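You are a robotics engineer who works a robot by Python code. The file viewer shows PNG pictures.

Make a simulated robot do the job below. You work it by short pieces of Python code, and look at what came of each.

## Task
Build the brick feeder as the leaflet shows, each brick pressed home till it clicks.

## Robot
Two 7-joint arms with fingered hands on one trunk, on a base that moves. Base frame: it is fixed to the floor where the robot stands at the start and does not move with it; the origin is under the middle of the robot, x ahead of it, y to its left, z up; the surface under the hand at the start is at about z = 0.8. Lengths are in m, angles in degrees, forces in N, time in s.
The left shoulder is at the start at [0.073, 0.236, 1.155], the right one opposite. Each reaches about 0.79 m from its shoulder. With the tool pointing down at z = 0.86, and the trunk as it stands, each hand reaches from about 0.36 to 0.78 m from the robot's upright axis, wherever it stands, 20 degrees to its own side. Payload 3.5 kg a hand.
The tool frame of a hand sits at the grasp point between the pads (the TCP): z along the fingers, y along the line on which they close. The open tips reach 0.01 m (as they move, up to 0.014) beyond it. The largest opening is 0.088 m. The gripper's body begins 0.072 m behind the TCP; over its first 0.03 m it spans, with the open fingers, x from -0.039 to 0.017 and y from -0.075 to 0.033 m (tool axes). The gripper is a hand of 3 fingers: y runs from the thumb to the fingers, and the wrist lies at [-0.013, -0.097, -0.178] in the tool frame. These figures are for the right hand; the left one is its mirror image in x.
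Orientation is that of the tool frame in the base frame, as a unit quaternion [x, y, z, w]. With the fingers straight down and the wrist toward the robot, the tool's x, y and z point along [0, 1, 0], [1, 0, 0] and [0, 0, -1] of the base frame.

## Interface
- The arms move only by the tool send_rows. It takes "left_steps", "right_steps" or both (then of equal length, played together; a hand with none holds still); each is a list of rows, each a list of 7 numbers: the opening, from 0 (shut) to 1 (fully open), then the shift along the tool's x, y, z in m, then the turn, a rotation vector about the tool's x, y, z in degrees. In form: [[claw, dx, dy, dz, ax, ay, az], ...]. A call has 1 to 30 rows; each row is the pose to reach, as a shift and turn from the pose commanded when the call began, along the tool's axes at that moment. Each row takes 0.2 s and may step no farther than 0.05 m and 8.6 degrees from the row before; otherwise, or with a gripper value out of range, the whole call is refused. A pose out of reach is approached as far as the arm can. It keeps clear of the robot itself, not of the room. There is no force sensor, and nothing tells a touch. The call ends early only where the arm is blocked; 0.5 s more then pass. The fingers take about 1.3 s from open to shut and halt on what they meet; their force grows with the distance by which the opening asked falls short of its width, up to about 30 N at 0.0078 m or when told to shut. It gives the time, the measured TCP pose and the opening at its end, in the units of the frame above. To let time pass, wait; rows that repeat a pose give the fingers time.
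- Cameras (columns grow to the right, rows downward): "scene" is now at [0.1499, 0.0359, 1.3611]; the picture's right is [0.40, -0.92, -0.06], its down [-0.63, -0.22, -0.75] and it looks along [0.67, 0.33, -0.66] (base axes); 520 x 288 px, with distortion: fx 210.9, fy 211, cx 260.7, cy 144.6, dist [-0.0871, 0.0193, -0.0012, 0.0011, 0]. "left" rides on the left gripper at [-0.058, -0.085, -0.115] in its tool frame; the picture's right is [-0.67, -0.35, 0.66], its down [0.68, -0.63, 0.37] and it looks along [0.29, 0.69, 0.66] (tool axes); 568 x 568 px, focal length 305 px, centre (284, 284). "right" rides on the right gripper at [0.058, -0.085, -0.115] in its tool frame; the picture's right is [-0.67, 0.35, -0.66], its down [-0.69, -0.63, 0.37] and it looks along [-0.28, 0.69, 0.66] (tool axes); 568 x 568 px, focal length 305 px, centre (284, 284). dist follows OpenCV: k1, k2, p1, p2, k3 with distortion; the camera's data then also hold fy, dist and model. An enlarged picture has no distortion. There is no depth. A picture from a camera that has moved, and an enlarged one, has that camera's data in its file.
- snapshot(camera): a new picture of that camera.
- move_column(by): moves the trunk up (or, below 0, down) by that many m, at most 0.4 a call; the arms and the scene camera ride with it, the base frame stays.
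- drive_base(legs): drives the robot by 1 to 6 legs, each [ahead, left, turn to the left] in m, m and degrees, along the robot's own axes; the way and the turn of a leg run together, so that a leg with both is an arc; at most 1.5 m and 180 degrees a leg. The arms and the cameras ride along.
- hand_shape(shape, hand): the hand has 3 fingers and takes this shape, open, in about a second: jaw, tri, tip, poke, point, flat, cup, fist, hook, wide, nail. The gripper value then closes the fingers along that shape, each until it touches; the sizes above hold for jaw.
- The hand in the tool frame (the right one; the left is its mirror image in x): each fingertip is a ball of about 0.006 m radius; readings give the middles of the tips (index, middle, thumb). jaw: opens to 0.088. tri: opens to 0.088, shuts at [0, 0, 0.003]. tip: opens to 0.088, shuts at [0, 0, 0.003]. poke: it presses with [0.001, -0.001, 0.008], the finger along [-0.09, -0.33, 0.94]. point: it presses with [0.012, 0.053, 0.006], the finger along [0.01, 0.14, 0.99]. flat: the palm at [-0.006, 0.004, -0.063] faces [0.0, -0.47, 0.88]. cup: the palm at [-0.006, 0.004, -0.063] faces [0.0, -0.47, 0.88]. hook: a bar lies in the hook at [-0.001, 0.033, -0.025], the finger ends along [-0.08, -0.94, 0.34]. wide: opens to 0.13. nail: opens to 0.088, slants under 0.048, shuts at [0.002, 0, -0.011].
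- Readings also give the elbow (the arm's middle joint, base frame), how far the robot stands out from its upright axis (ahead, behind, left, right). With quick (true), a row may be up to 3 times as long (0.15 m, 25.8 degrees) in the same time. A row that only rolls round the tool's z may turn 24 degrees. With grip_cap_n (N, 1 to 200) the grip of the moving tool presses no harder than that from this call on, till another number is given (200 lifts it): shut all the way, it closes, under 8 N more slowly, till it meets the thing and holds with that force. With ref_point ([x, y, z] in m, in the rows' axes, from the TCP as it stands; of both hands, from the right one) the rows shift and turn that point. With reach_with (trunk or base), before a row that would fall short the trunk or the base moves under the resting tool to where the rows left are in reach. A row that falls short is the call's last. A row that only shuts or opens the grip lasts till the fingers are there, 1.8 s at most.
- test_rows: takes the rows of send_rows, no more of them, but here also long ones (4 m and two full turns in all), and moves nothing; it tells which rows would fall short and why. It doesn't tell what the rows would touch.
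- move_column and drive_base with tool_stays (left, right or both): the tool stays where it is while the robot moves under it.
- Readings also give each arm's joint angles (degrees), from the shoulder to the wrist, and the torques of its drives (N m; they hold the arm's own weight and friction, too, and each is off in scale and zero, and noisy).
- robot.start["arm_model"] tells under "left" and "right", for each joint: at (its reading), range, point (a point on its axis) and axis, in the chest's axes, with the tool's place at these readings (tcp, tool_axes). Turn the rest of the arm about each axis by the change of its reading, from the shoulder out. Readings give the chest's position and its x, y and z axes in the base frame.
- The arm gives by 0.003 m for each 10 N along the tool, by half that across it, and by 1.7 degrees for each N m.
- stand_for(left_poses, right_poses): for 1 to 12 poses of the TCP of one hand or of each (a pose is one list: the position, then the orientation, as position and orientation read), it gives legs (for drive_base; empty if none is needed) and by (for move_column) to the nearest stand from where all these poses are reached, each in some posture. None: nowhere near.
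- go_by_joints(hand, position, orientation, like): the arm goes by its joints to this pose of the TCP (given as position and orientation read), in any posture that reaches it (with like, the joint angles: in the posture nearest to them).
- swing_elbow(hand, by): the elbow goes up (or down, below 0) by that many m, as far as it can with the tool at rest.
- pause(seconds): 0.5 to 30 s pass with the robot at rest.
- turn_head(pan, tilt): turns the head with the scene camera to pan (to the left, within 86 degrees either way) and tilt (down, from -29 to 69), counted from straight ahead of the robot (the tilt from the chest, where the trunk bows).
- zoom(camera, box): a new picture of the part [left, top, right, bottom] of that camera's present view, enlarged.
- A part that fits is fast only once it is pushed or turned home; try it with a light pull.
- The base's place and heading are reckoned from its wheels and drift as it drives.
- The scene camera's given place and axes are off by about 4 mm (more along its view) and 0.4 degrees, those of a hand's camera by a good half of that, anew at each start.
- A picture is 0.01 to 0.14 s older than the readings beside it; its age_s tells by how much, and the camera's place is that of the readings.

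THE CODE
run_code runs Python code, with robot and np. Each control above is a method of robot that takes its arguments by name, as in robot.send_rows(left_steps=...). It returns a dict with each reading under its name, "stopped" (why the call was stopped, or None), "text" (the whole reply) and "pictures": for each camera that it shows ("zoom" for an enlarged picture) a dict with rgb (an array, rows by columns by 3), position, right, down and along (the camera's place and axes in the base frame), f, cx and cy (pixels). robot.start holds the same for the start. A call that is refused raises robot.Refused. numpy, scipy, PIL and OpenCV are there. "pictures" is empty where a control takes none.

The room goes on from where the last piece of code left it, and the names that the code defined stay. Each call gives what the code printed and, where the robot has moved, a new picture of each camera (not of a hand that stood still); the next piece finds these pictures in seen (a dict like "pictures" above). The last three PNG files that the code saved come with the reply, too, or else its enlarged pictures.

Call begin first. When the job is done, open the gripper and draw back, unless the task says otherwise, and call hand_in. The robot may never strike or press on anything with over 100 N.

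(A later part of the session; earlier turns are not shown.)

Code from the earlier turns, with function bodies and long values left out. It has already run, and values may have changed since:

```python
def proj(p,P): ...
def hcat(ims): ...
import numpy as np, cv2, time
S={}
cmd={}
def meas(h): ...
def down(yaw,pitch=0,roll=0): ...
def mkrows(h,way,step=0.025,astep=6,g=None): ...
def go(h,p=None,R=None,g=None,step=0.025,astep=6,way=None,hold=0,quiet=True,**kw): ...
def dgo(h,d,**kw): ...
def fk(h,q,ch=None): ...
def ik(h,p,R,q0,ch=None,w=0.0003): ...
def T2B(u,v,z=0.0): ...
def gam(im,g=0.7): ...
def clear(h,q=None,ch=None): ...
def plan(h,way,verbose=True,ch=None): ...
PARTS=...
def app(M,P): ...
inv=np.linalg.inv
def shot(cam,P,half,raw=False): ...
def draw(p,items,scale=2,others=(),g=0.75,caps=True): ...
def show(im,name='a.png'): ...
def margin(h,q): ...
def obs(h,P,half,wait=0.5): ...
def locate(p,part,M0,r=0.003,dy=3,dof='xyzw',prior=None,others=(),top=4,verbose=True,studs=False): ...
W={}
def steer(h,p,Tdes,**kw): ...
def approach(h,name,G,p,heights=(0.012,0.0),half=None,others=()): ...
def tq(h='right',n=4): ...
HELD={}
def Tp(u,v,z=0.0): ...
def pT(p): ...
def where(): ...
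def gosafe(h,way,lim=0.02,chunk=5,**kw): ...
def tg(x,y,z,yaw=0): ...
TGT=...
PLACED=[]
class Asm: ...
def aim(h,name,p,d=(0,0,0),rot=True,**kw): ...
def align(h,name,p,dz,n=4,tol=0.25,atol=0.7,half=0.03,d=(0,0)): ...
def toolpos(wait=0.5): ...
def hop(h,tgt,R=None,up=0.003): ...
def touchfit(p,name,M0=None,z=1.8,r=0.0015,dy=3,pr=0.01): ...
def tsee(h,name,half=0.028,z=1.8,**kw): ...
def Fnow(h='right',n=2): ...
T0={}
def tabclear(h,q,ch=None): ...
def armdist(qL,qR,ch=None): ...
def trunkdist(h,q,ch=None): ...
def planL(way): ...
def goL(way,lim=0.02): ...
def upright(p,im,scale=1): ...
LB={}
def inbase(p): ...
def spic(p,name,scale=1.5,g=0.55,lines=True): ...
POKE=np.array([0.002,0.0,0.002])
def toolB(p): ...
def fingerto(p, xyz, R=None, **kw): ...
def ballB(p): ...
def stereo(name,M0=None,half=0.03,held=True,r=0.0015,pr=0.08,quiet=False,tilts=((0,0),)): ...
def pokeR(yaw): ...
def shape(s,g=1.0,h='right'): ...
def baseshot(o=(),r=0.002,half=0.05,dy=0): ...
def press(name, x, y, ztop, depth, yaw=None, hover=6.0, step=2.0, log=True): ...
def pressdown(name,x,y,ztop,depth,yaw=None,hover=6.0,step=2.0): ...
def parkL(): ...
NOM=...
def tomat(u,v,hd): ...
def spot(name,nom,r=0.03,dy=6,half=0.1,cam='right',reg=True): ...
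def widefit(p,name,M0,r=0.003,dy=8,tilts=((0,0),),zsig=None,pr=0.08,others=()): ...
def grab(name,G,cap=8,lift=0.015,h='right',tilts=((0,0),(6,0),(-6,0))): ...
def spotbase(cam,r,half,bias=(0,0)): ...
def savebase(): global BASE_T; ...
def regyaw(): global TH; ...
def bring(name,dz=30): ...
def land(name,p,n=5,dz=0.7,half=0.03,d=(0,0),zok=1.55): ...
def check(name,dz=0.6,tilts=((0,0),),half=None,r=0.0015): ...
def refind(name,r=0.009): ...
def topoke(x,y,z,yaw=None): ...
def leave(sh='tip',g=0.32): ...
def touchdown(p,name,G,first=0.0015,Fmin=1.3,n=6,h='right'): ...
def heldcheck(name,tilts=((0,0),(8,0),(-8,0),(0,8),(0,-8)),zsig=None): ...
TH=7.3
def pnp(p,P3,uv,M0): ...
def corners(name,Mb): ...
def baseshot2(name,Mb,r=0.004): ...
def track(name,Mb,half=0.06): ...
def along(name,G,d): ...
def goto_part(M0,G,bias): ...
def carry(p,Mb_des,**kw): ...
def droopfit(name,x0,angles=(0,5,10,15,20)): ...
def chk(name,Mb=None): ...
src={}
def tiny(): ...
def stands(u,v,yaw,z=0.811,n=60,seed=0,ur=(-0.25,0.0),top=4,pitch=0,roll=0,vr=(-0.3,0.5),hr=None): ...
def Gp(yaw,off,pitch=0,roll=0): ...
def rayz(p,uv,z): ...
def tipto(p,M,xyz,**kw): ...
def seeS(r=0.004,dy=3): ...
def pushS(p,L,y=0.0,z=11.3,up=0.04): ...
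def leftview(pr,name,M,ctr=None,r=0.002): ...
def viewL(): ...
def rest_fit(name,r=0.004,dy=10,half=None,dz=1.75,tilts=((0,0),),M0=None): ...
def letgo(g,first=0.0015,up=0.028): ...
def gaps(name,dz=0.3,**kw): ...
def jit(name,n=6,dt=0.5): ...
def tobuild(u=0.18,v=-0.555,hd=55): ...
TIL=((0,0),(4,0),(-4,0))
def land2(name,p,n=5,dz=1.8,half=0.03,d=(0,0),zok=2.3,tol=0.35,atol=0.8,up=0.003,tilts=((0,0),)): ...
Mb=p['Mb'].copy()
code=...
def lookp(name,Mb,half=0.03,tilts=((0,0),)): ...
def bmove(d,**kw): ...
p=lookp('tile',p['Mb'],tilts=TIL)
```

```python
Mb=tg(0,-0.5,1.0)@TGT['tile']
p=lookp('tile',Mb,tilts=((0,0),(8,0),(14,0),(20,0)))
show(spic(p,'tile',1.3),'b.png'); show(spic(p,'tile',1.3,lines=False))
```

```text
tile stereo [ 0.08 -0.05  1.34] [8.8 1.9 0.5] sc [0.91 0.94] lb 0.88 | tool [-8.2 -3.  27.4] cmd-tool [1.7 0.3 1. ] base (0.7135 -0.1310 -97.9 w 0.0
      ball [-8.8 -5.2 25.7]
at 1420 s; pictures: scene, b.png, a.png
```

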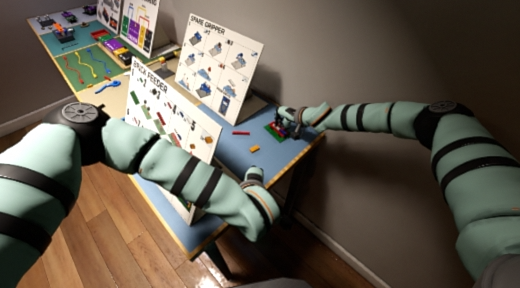

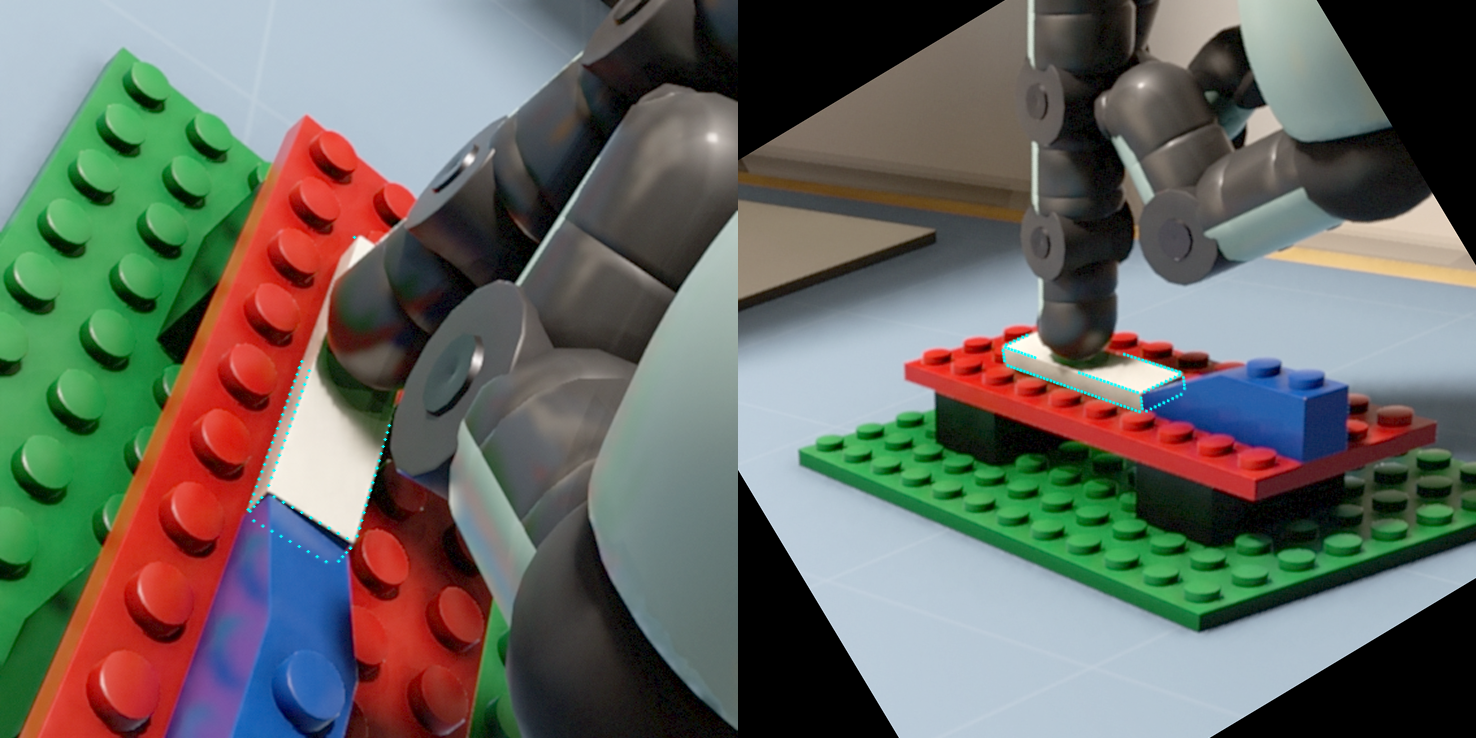

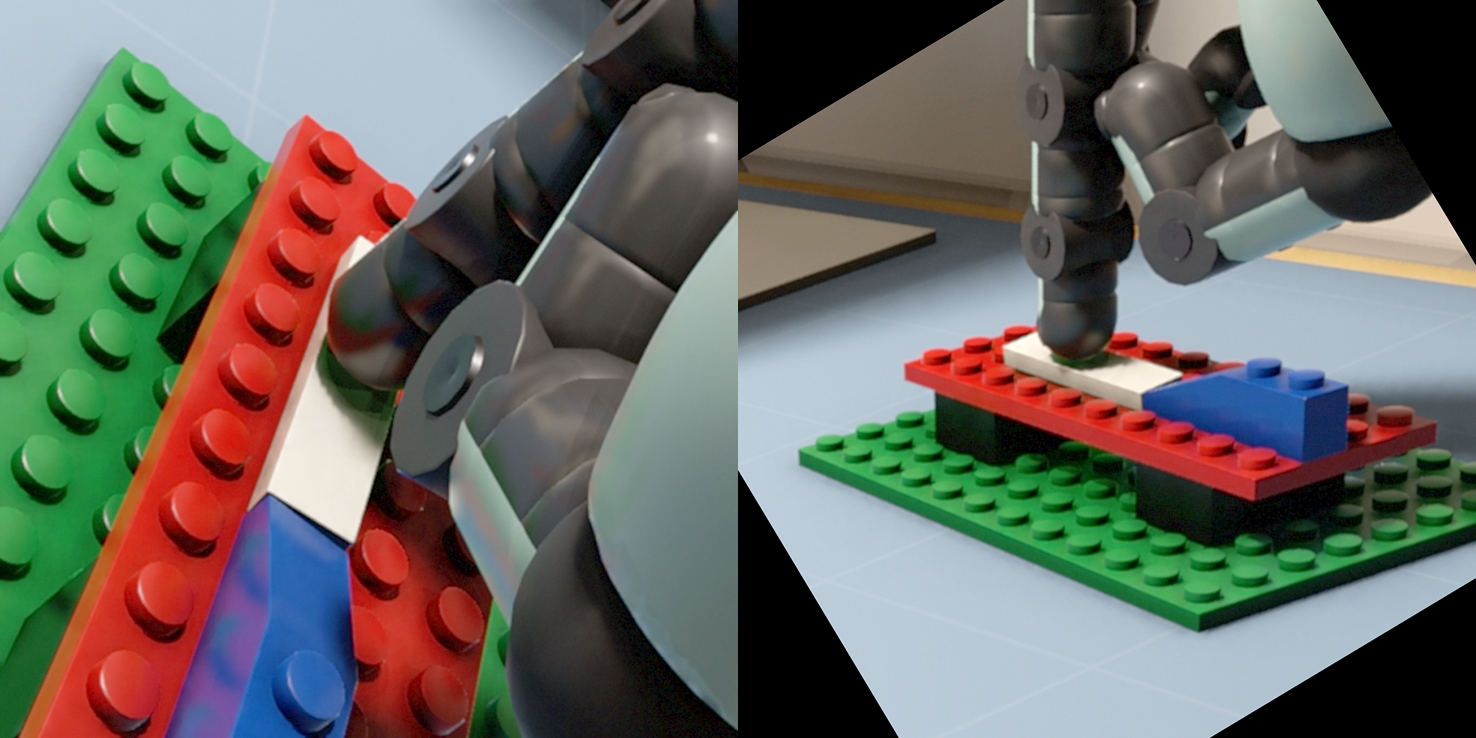

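```python
bmove((0,0,6))
press('tile',-9,-3.2,20.4,5)
dgo('right',[0,0,0.012])
p=gaps('tile',dz=1.0,tilts=((0,0),(6,0))); show(spic(p,'tile',1.3))
```

```text
right at [ 0.6691 -0.0326  0.835 ] err mm [-3.1 -0.5  1.1] deg [0.09 0.29 0.13] w 0.0 elbow [0.6889, -0.4265, 1.1269]
right at [ 0.6713 -0.0324  0.8278] err mm [-2.5 -1.   3.9] deg [ 0.15  0.18 -0.06] w 0.0 elbow [0.6866, -0.426, 1.1216]
press (-9, -3.2) depth 5 F [-1.  -0.9 -4. ] tip [1.8 0.7 2.8] sb 0.83
right at [ 0.6708 -0.0327  0.8464] err mm [-3.  -1.3 -0.5] deg [-0.19  0.3  -0.03] w 0.0 elbow [0.6878, -0.4267, 1.1418]
tile stereo [0.06 0.1  1.16] [2.9 1.3 0.2] sc [0.94 0.95] lb 0.89 | tool [-7.9 -1.4 45.7] cmd-tool [2.1 1.3 1.3] base (0.7131 -0.1310 -98.0 w 0.0
   gaps [1.  1.7 0.6 1.3] at [[8, 0], [-24, 0], [8, -8], [-24, -8]]
at 1427 s; pictures: scene, right, a.png
```

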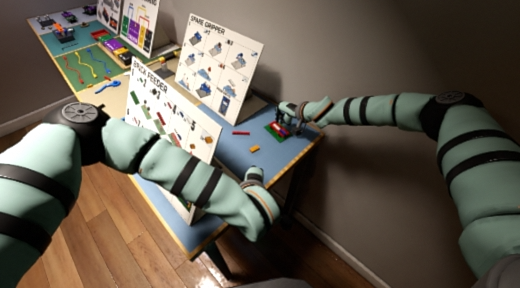

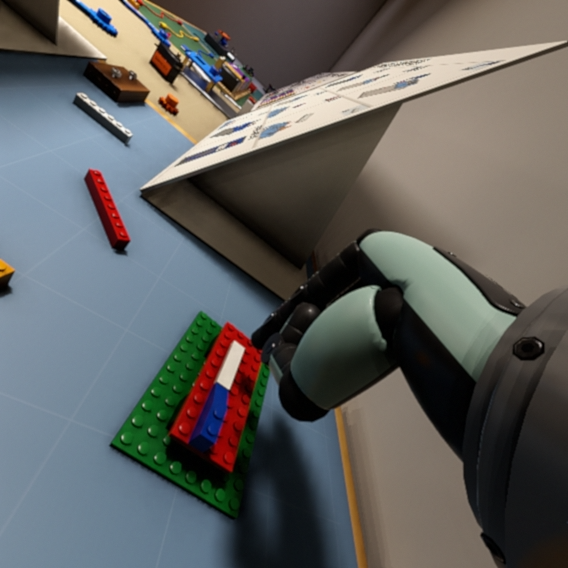

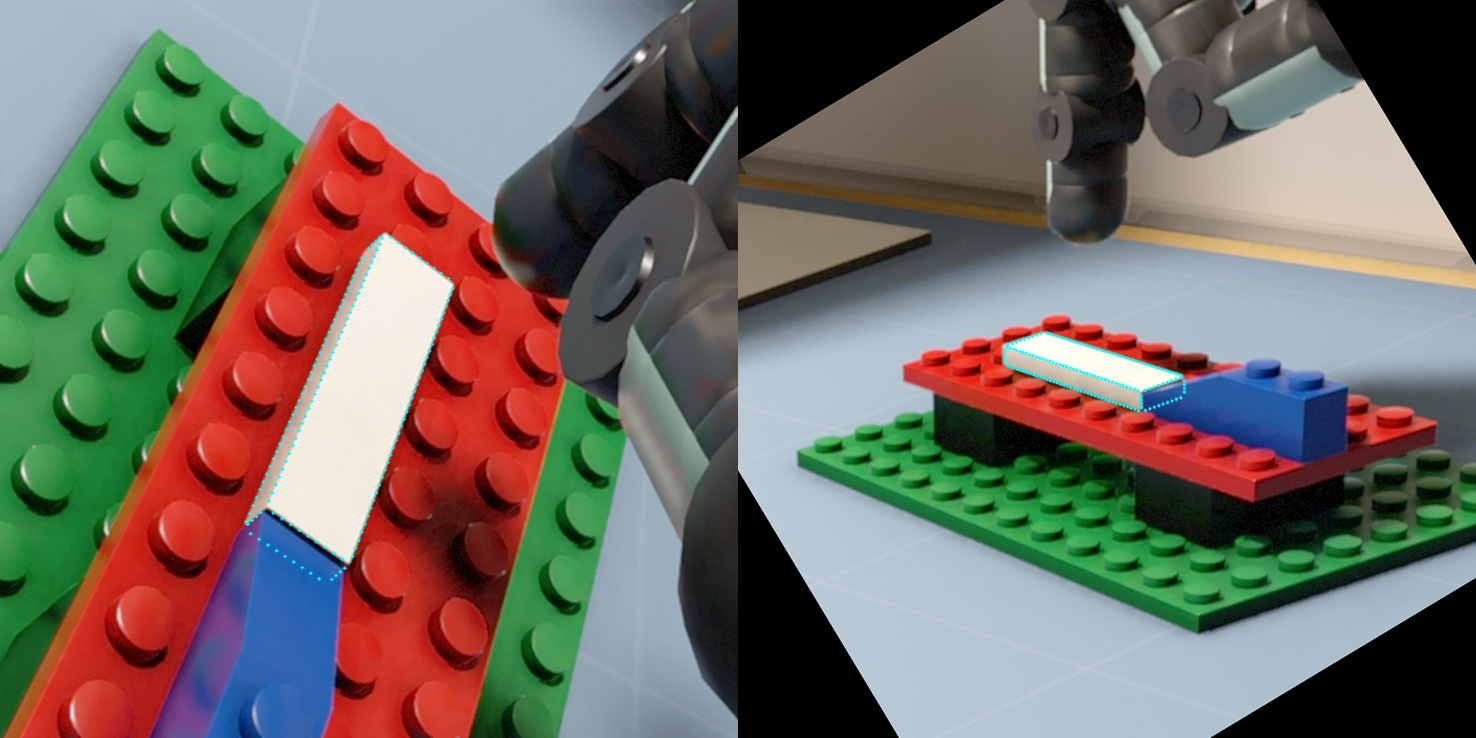

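```python
press('tile',-10.5,-3.8,20.3,13)
dgo('right',[0,0,0.012])
p=gaps('tile',dz=0.3); show(spic(p,'tile',1.3))
```

```text
right at [ 0.6726 -0.0314  0.8261] err mm [-1.2 -1.5 10.4] deg [ 0.52 -0.02 -0.13] w 0.0 elbow [0.6848, -0.4248, 1.1153]
press (-10.5, -3.8) depth 13 F [  0.4   1.6 -19.4] tip [2.  1.6 3.7] sb 0.82
tile stereo [0.01 0.08 0.15] [1.3 0.4 0.2] sc [0.94 0.94] lb 0.89 | tool [-9.8 -1.5 47. ] cmd-tool [ 1.2  1.4 -0.6] base (0.7140 -0.1316 -97.9 w 0.0
   gaps [0.1 0.3 0.  0.2] at [[8, 0], [-24, 0], [8, -8], [-24, -8]]
at 1434 s; pictures: scene, a.png
```

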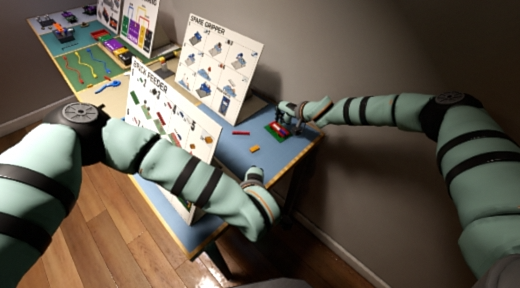

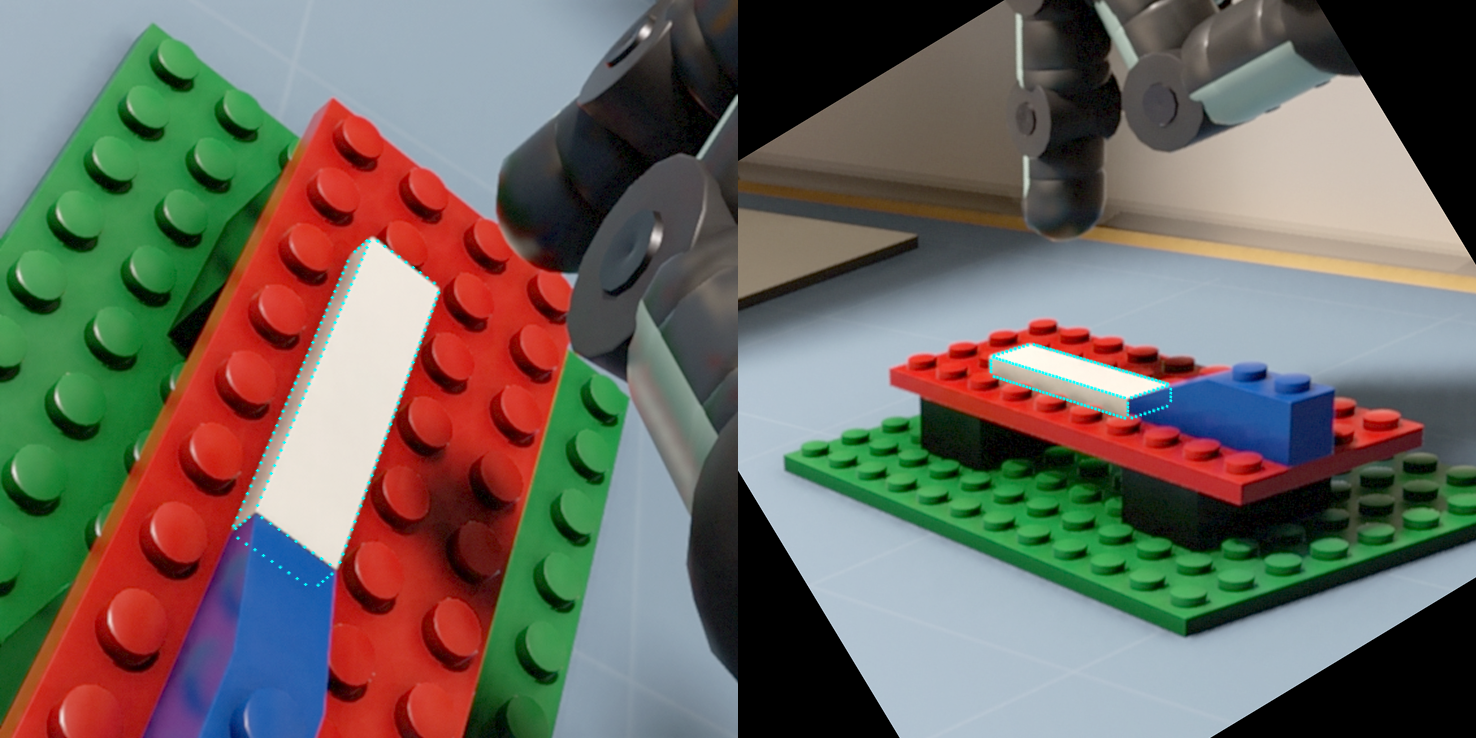

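```python
press('tile',-18,-3.8,19.3,14)
press('tile',1,-4,19.2,12)
dgo('right',[0,0,0.012])
p=gaps('tile',dz=0.1); show(spic(p,'tile',1.3,lines=False))
```

```text
right at [ 0.67   -0.023   0.8254] err mm [-4.4 -0.2 12. ] deg [0.79 0.1  0.01] w 0.0 elbow [0.6805, -0.4183, 1.1114]
press (-18, -3.8) depth 14 F [  0.2   1.9 -23.2] tip [ 2.1 -0.4  2.2] sb 0.83
right at [ 0.672  -0.0244  0.8353] err mm [-2.4 -1.6  1.9] deg [0.21 0.1  0.04] w 0.0 elbow [0.6815, -0.4177, 1.1238]
right at [ 0.67   -0.0449  0.832 ] err mm [-4.1 -2.4 -1.2] deg [ 0.04 -0.05  0.17] w 0.0 elbow [0.6955, -0.4373, 1.1271]
right at [ 0.6724 -0.043   0.8261] err mm [-2.1 -1.1  9.7] deg [ 0.51 -0.06  0.15] w 0.0 elbow [0.6907, -0.4345, 1.1173]
press (1, -4) depth 12 F [  0.3  -2.2 -17. ] tip [ 2.  -0.5  1.5] sb 0.80
tile stereo [0.06 0.05 0.19] [1.4 0.3 0.2] sc [0.93 0.94] lb 0.89 | tool [ 2.1 -1.1 45.7] cmd-tool [1.5 1.7 0.8] base (0.7143 -0.1320 -98.2 w 0.0
   gaps [0.2 0.4 0.  0.2] at [[8, 0], [-24, 0], [8, -8], [-24, -8]]
at 1447 s; pictures: scene, right, a.png
```

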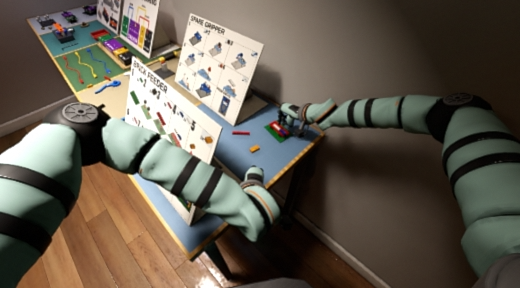

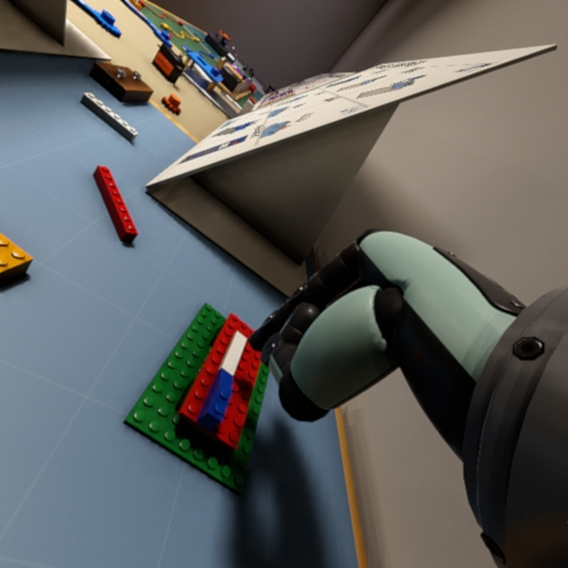

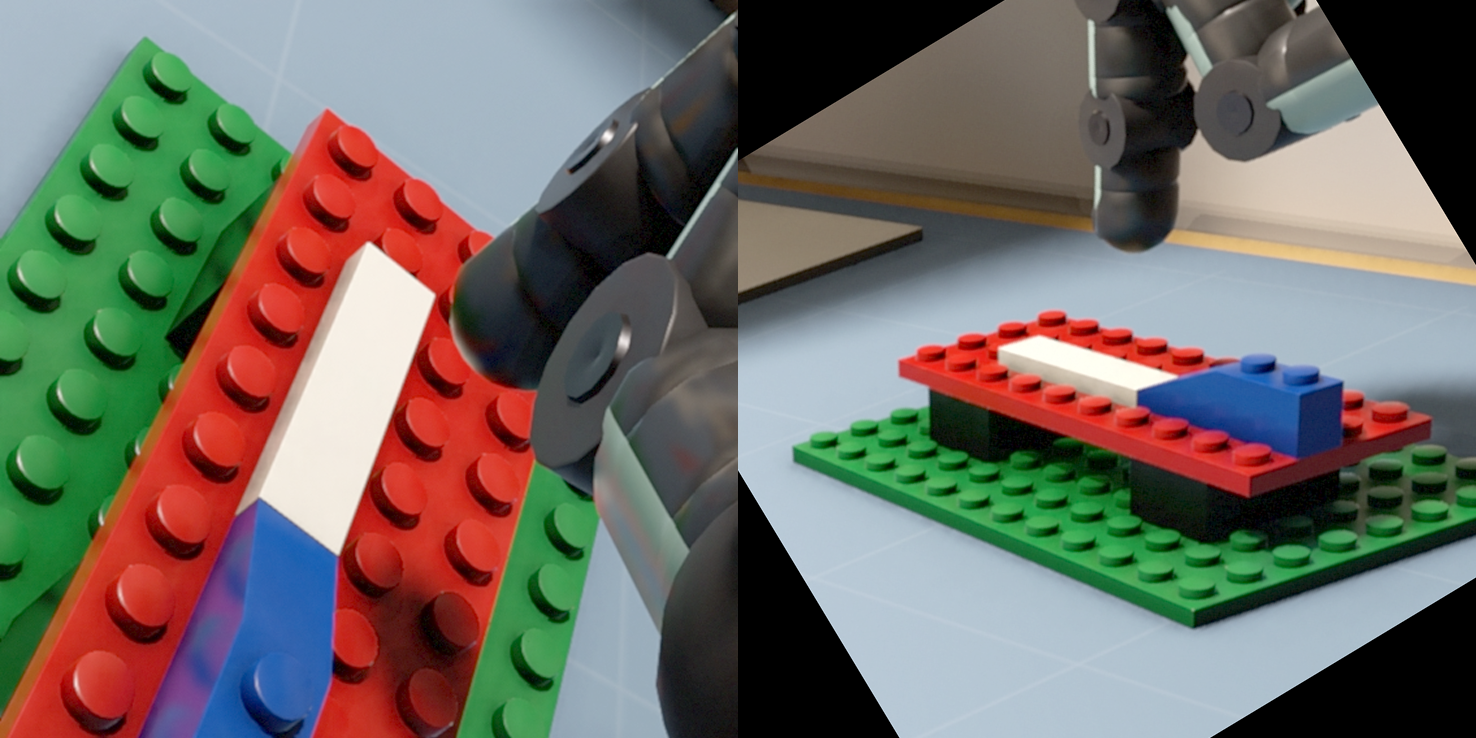

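```python
c=app(W['base'],np.array([-0.008,-0.006,0.017]))
a=shot('right',c,0.018); b=shot('left',c+LB['off'],0.018)
im=upright(b,cv2.resize(b['rgb'],None,fx=3,fy=3,interpolation=cv2.INTER_CUBIC)); h,w=im.shape[:2]
show(hcat([cv2.resize(a['rgb'],None,fx=1.3,fy=1.3,interpolation=cv2.INTER_CUBIC),im[h//2-369:h//2+369,w//2-520:w//2+520]]))
```

```text
at 1447 s; pictures: a.png
```

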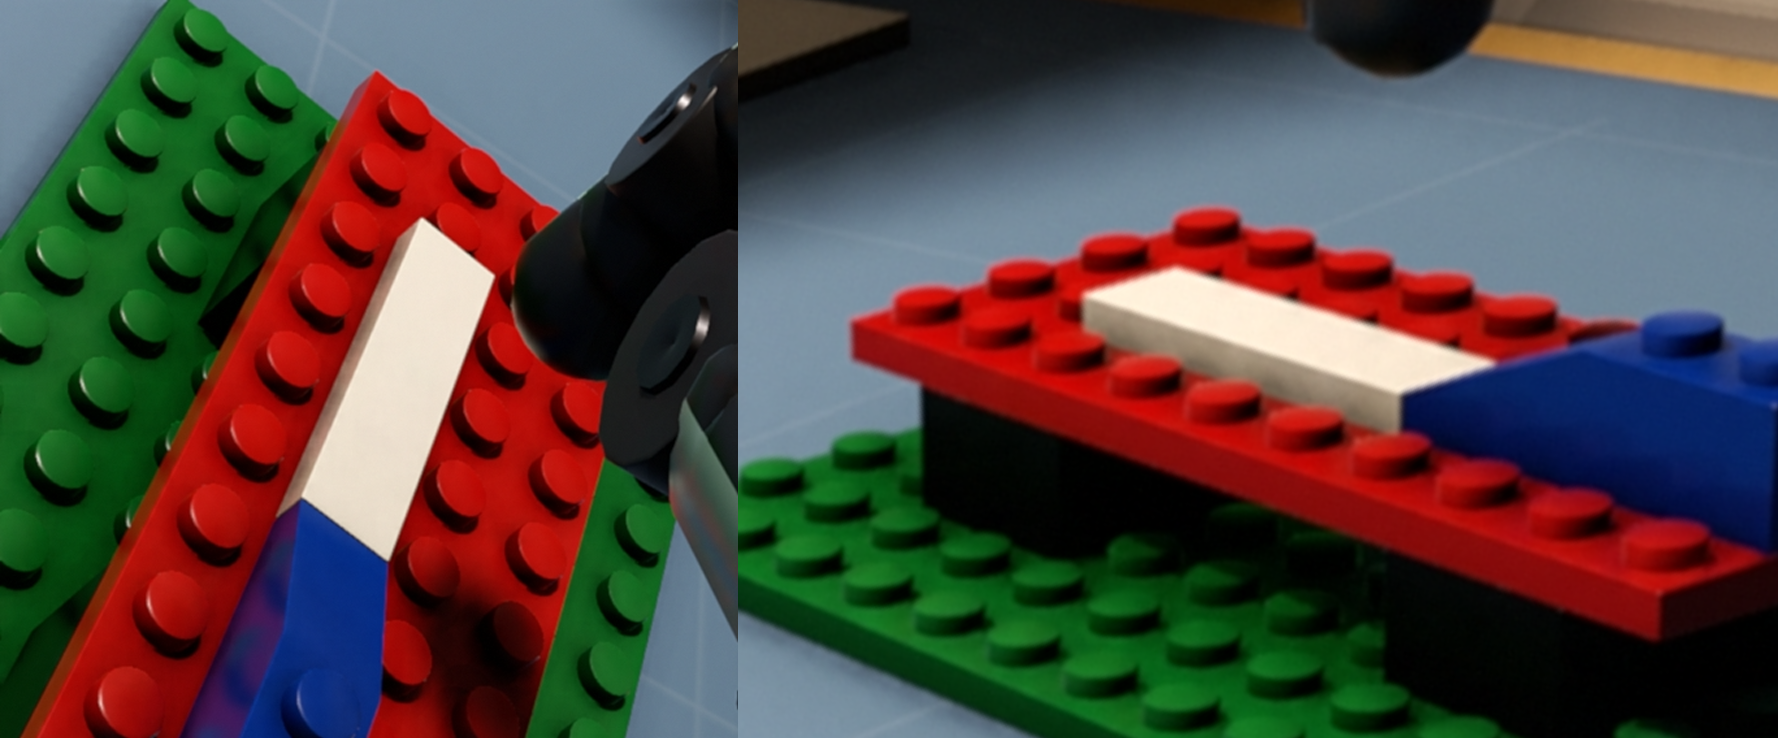

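```python
PLACED.append('tile'); ASM=Asm(); savebase()
P=cmd['right'][0].copy(); P[2]=0.90
gosafe('right',[(P,None),(Tp(0.68,-0.15,0.95),down(TH+45))]); shape('tip'); go('right',g=0.5,hold=1,grip_cap_n=8)
NOM.update(or24=(0.58,-0.132,-9),redY=(0.60,-0.044,-48),wh16=(0.537,0.067,0),blue=(0.503,-0.211,-30))
ims=[]
for n,k in (('or24','or24'),('redA','redY'),('wh16','wh16'),('blue','blue')):
    try:
        q=spot(n,NOM[k],r=0.02,dy=12,half=0.05,reg=False); ims.append(draw(q,[(PARTS[n],W[n])],0.75))
    except Exception as e: print(n,e)
show(hcat(ims))
```

```text
BASE_T [  0.7143  -0.132  -98.1618]
plan q [ 121.   42. -135.   88.   88.  -40.  103.] err 0.0 {'SG': (0.103, 'palm'), 'wall': (0.035, 'wrist'), 'BF': (0.123, 'cam')}
arrived q [122.4, 41.6, -136.0, 89.5, 86.8, -39.5, 105.6] {'SG': (0.105, 'palm'), 'wall': (0.074, 'wrist'), 'BF': (0.117, 'cam')}
or24 T(0.5890 -0.1345 0.8000) yawT -10.81 pitch 0.00 roll 0.00 {'n': 166, 'inl': 164, 'rms': 0.59, 'sig': array([0.06, 0.05, 0.35])} [0.94, 0.94, 0.94, 0.94, 0.58]
redA T(0.6043 -0.0469 0.8000) yawT -45.92 pitch 0.00 roll 0.00 {'n': 333, 'inl': 263, 'rms': 0.69, 'sig': array([0.05, 0.05, 0.1 ])} [0.94, 0.94, 0.94, 0.73, 0.88]
<string>:48: RuntimeWarning: invalid value encountered in divide
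wh16 'NoneType' object is not subscriptable
blue 'NoneType' object is not subscriptable
at 1455 s; pictures: scene, right, a.png
```

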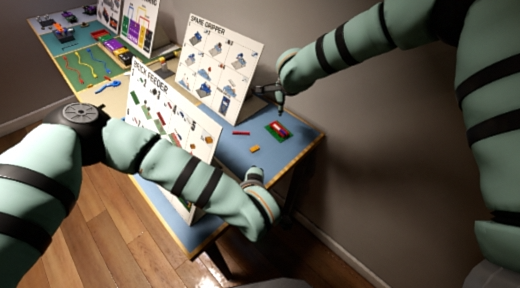

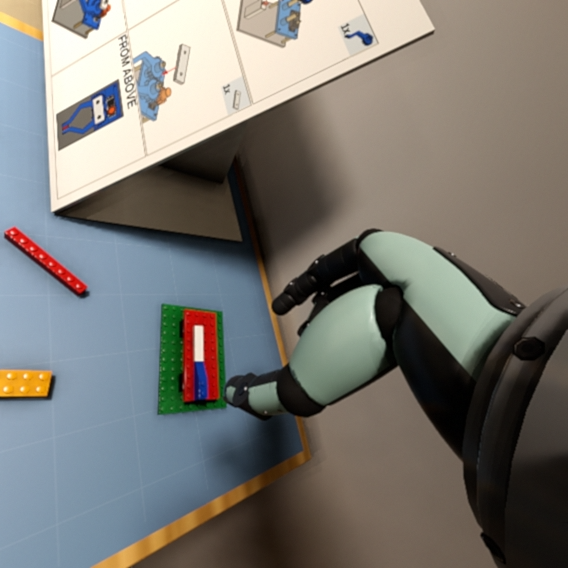

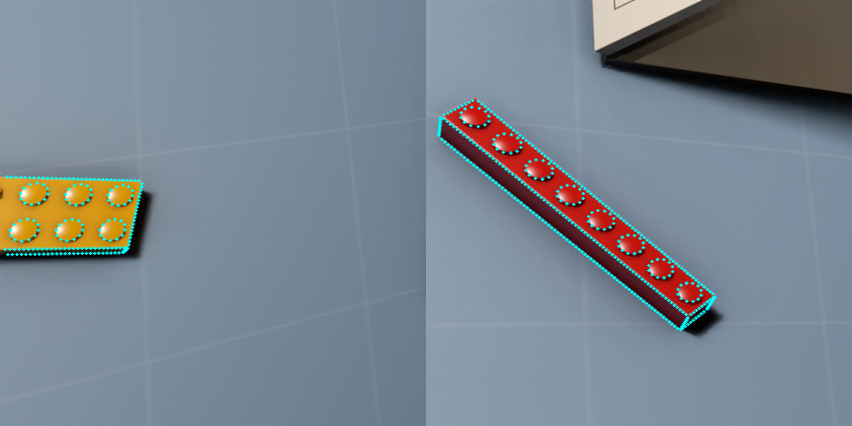

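```python
TGT['or24']=tg(-32,0,16,90); name='or24'
G=Gp(0,(0,0,0.0098)); Td=W[name]@G
code='''
def chkway(way):
    q=np.array(S['right_joint angles']); ql=np.array(S['left_joint angles']); m=9; mg=999
    for p_,R_ in mkrows('right',way,0.04,15):
        q,e=ik('right',p_,R_,q); m=min(m,armdist(ql,q)); mg=min(mg,margin('right',q))
    print('armdist',round(m,3),'margin',round(mg),np.round(q)); plan('right',way); return m
'''
open('lib35.py','a').write(code); exec(code)
way=[(Tp(0.64,-0.14,0.88),Td[:3,:3]),(Td[:3,3]+[0,0,0.035],None),(Td[:3,3],None)]
chkway(way); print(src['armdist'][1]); print(pT(meas('left')[0]),S['left_joint angles']); tiny()
```

```text
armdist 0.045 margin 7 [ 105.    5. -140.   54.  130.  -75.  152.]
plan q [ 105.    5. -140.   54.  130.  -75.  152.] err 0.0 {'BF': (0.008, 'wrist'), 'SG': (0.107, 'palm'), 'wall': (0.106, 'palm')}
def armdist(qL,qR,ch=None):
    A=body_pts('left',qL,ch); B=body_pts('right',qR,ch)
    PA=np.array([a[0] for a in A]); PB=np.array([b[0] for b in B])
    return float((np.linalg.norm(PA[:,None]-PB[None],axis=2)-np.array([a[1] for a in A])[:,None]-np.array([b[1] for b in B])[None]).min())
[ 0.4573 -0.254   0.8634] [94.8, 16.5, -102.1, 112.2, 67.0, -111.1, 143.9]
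at 1455 s; pictures: t.png
```

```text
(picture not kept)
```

```python
G=Gp(0,(0,0,0.0105),2); Td=W[name]@G
gosafe('right',[(Tp(0.66,-0.14,0.88),Td[:3,:3]),(Td[:3,3]+T2B(0.04,0,0.025),None)])
q=np.array(S['right_joint angles']); _,_,pts=fk('right',q); w=pts[5]; print(pT(w),clear('right'))
ims=[]
for cam in ('scene','left'):
    s=shot(cam,(w+Tp(0.425,-0.197,1.063))/2,0.16); im=np.ascontiguousarray(gam(s['rgb'],0.7))
    E=np.array([Tp(0.425,v,1.063) for v in np.linspace(-0.197,0,30)]+[Tp(0.275+0.15*t,-0.197,0.8+0.263*t) for t in np.linspace(0,1,30)])
    for u,v in proj(s,E): cv2.circle(im,(int(u),int(v)),1,(255,0,255),-1)
    u,v=proj(s,w)[0]; d=(w-s['position'])@s['along']
    for r in (0.05,0.07): cv2.circle(im,(int(u),int(v)),int(r*s['f']/d),(0,255,255),1)
    ims.append(cv2.resize(im,None,fx=568/im.shape[0],fy=568/im.shape[0]))
show(hcat(ims))
```

```text
plan q [ 106.   12. -139.   55.  129.  -74.  146.] err 0.0 {'BF': (0.052, 'wrist'), 'SG': (0.106, 'palm'), 'wall': (0.1, 'palm')}
right at [ 0.6284 -0.0626  0.9145] err mm [-3.  -3.7 -0.5] deg [-0.16  0.16 -0.05] w 0.0431 elbow [0.6038, -0.3415, 1.2605]
right at [ 0.6186 -0.0558  0.882 ] err mm [-2.3 -0.9  2. ] deg [-0.    0.03  0.14] w 0.0431 elbow [0.5612, -0.3062, 1.2173]
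arrived q [103.7, 16.8, -126.9, 58.2, 119.1, -81.6, 152.2] {'BF': (0.048, 'wrist'), 'SG': (0.113, 'palm'), 'wall': (0.109, 'palm')}
[ 0.5342 -0.1334  1.0193] {'BF': (0.048, 'wrist'), 'SG': (0.113, 'palm'), 'wall': (0.144, 'palm')}
at 1459 s; pictures: scene, right, a.png
```

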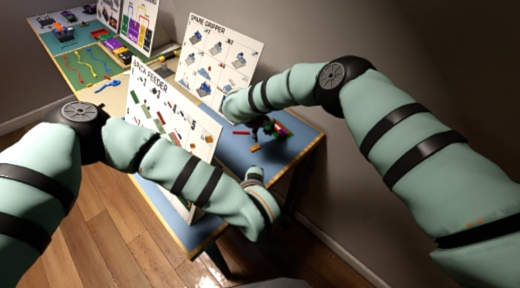

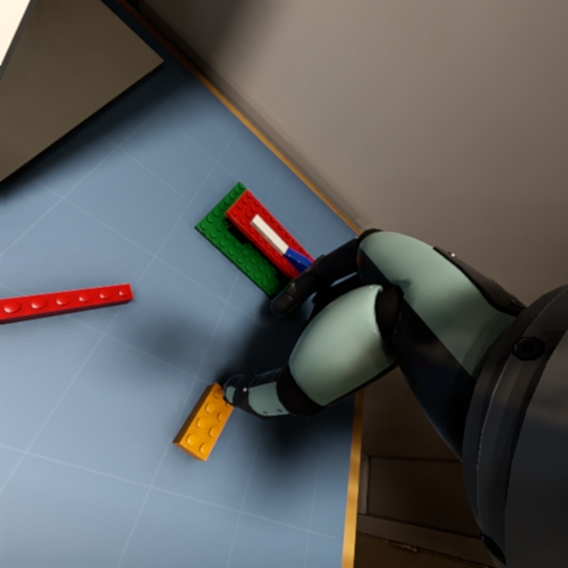

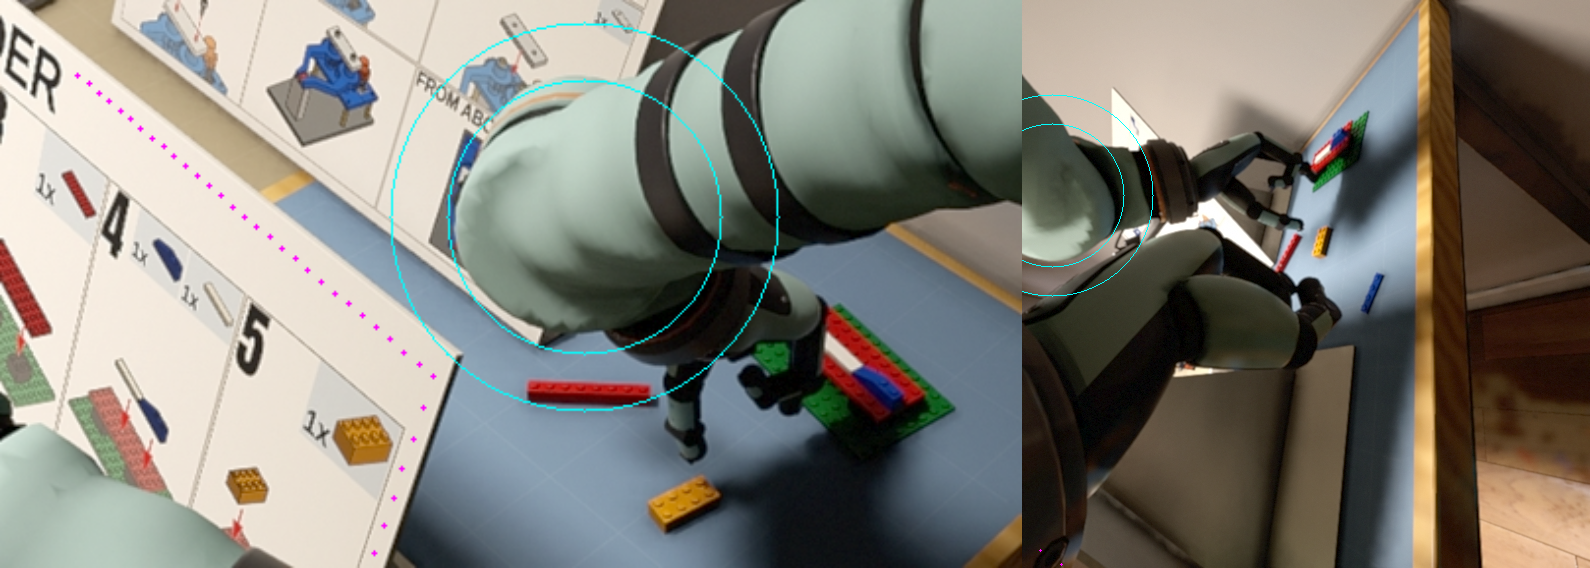

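```python
p=obs('right',W[name][:3,3],0.04); W[name]=locate(p,PARTS[name],W[name],r=0.005,dy=3,top=3)
Td=W[name]@G; Td[2,3]+=0.016; steer('right',p,Td,step=0.012)
p=obs('right',W[name][:3,3],0.035); W[name]=locate(p,PARTS[name],W[name],r=0.004,dy=2,top=3); print(clear('right'),armdist(np.array(S['left_joint angles']),np.array(S['right_joint angles'])))
p=approach('right',name,G,p,heights=(0.0,),half=0.035)
print(np.round(app(inv(W[name])@p['tool'],p['tips'][[0,2]])*1000,1).tolist())
show(draw(p,[(PARTS[name],W[name])],1.2))
```

```text
or24 T(0.5888 -0.1341 0.8001) yawT -10.71 pitch 0.00 roll 0.00 {'n': 225, 'inl': 206, 'rms': 0.55, 'sig': array([0.07, 0.14, 0.32, 0.21])} [0.93, 0.93, 0.63]
right at [ 0.5486 -0.0586  0.826 ] err mm [-2.7 -2.7  0.5] deg [-0.24 -0.1   0.18] w 0.0431 elbow [0.5194, -0.2867, 1.1839]
or24 T(0.5890 -0.1357 0.8002) yawT -10.79 pitch 0.00 roll 0.00 {'n': 244, 'inl': 228, 'rms': 0.63, 'sig': array([0.15, 0.12, 0.26, 0.19])} [0.85, 0.85, 0.85]
{'BF': (0.017, 'wrist'), 'SG': (0.119, 'palm')} 0.04892106893850011
or24 T(0.5897 -0.1353 0.8001) yawT -10.77 pitch 0.00 roll 0.00 {'n': 240, 'inl': 231, 'rms': 0.64, 'sig': array([0.16, 0.13, 0.25, 0.18])} [0.86, 0.86, 0.86]
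  dz 0.0 err mm [ 0.61  1.21 -0.23] deg [-0.05 -0.11  0.09] {'BF': (0.026, 'wrist'), 'SG': (0.115, 'palm')}
[[28.7, 1.5, 5.4], [-29.1, 1.1, 8.2]]
at 1463 s; pictures: scene, right, a.png
```

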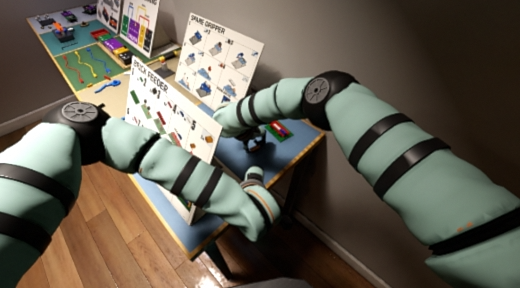

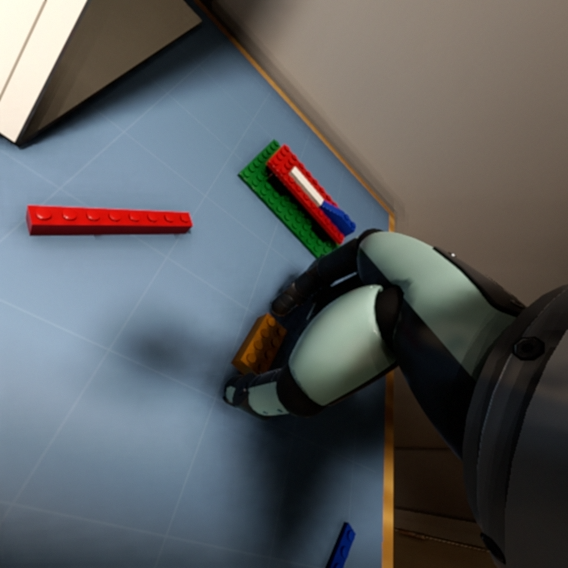

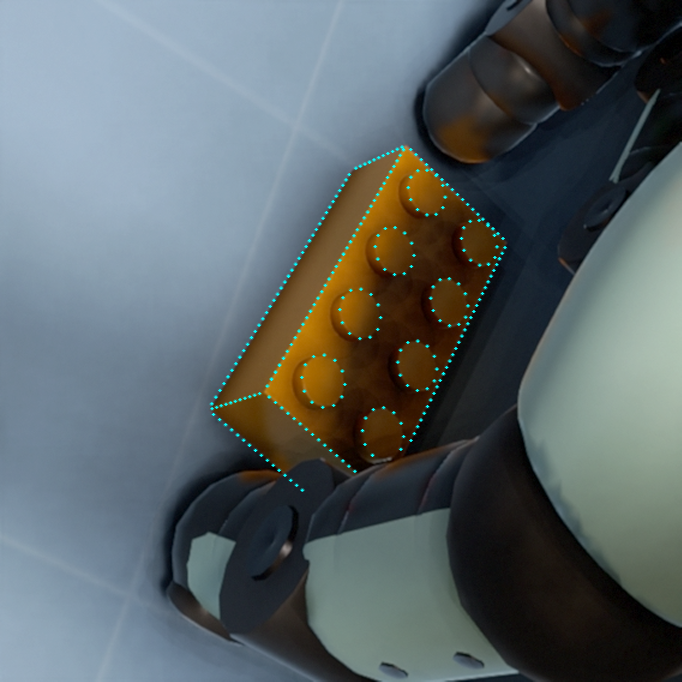

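```python
G=Gp(0,(0,0,0.0103),-0.5)
p=approach('right',name,G,p,heights=(0.0,),half=0.035)
print(np.round(app(inv(W[name])@p['tool'],p['tips'][[0,2]])*1000,1).tolist())
p,s=grab(name,G,cap=7,lift=0.012); print(clear('right'))
```

```text
or24 T(0.5888 -0.1342 0.8002) yawT -10.69 pitch 0.00 roll 0.00 {'n': 246, 'inl': 235, 'rms': 0.61, 'sig': array([0.17, 0.13, 0.24, 0.17])} [0.87, 0.87, 0.87]
  dz 0.0 err mm [-0.18  0.12 -0.69] deg [ 0.34  0.3  -0.45] {'BF': (0.022, 'wrist'), 'SG': (0.116, 'palm')}
[[28.0, 0.1, 5.8], [-29.8, 0.3, 6.5]]
closed w 0.0266 sc 0.86 mm [-0.15 -0.21  0.68] deg [-0.71 -0.46  0.21] tips in part [[19.2, 0.1, 7.0], [-20.9, -0.4, 7.5]]
lifted w 0.0266 sc 0.83 mm [-0.09 -0.37  0.68] deg [-0.33 -0.52  1.02]
{'BF': (0.015, 'wrist'), 'SG': (0.118, 'palm')}
at 1467 s; pictures: scene, right, a.png
```

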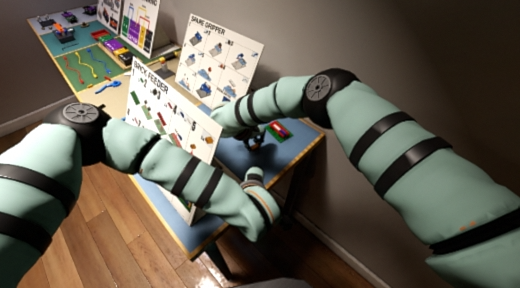

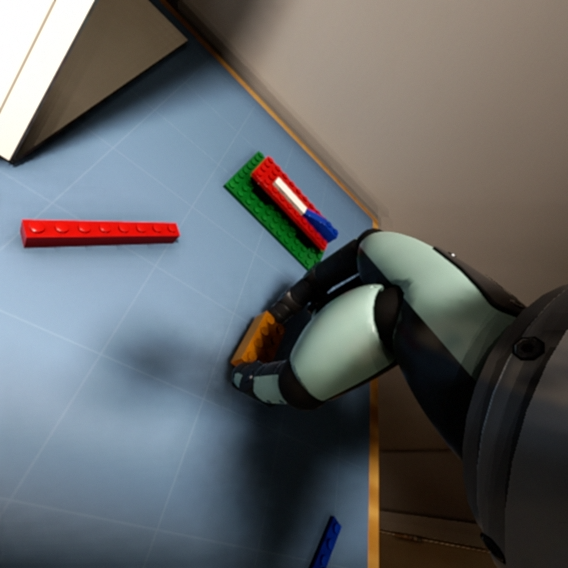

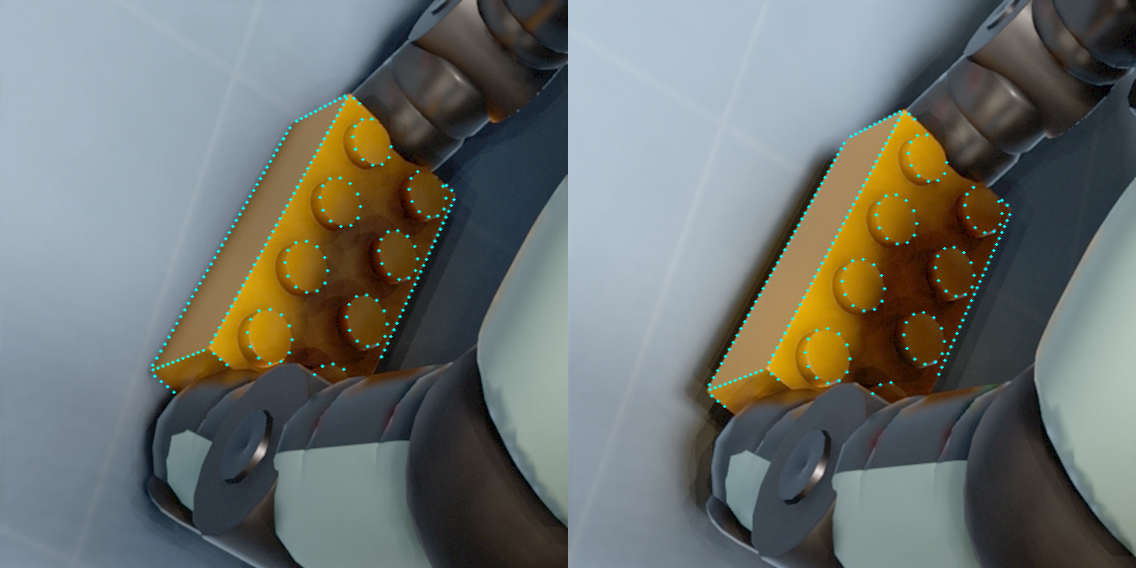

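```python
code='''
def over(name,d):
    Td=W['base']@tg(*d)@TGT[name]@inv(HELD['right']); return Td[:3,3],Td[:3,:3]
'''
open('lib35.py','a').write(code); exec(code)
go('right',cmd['right'][0]+T2B(0.035,0.003,0.02))
P,R=over(name,(-1,0,22)); gosafe('right',[(P,R)])
refind(name); p=stereo(name,half=0.04,tilts=TIL)
aim('right',name,p,(-1,0,9)); p=stereo(name,half=0.035)
aim('right',name,p,(-1,0,4.5)); p=stereo(name,half=0.03)
show(spic(p,name,1.4))
```

```text
right at [ 0.5826 -0.0514  0.8434] err mm [-3.  -2.   0.7] deg [ 0.06  0.27 -0.2 ] w 0.0266 elbow [0.5366, -0.2933, 1.1836]
plan q [  88.    7. -109.   11.  107.  -83.  120.] err 0.038 {'BF': (0.07, 'wrist'), 'SG': (0.039, 'cam'), 'wall': (0.054, 'palm')}
right at [ 0.6672 -0.0096  0.8493] err mm [-8.5 -1.4  1.8] deg [ 0.25  0.22 -0.27] w 0.0266 elbow [0.504, -0.2945, 1.1062]
arrived q [89.9, 7.6, -115.5, 14.2, 114.2, -85.0, 123.1] {'BF': (0.096, 'fore'), 'SG': (0.045, 'cam'), 'wall': (0.064, 'palm')}
or24 stereo [ 1.4  -9.12 22.47] [-0.3  1.5 -1.1] sc [0.86 0.84] lb 0.82 | tool [-30.1  -8.5  47.7] cmd-tool [ 9.8  1.7 -0.8] base (0.7133 -0.1307 -98.4 w 0.0267
right at [ 0.6672 -0.0111  0.8469] err mm [-17.7  -5.2  12.8] deg [ 1.66  0.4  -1.45] w 0.0267 elbow [0.5076, -0.2921, 1.1039]
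or24 stereo [ 2.04 -8.73 21.05] [-0.4  1.5 -1.8] sc [0.89 0.85] lb 0.81 | tool [-29.2  -8.1  46.2] cmd-tool [ 18.5   5.1 -12.3] base (0.7135 -0.1310 -98.2 w 0.0267
right at [ 0.6666 -0.0113  0.8452] err mm [-27.1  -8.3  27.7] deg [ 3.07  0.87 -2.64] w 0.0267 elbow [0.5074, -0.2959, 1.1041]
or24 stereo [ 2.36 -7.65 19.54] [-0.6  0.6 -0.7] sc [0.87 0.86] lb 0.81 | tool [-29.3  -7.1  44.8] cmd-tool [ 26.5   8.1 -27.3] base (0.7133 -0.1311 -98.3 w 0.0267
at 1472 s; pictures: scene, right, a.png
```

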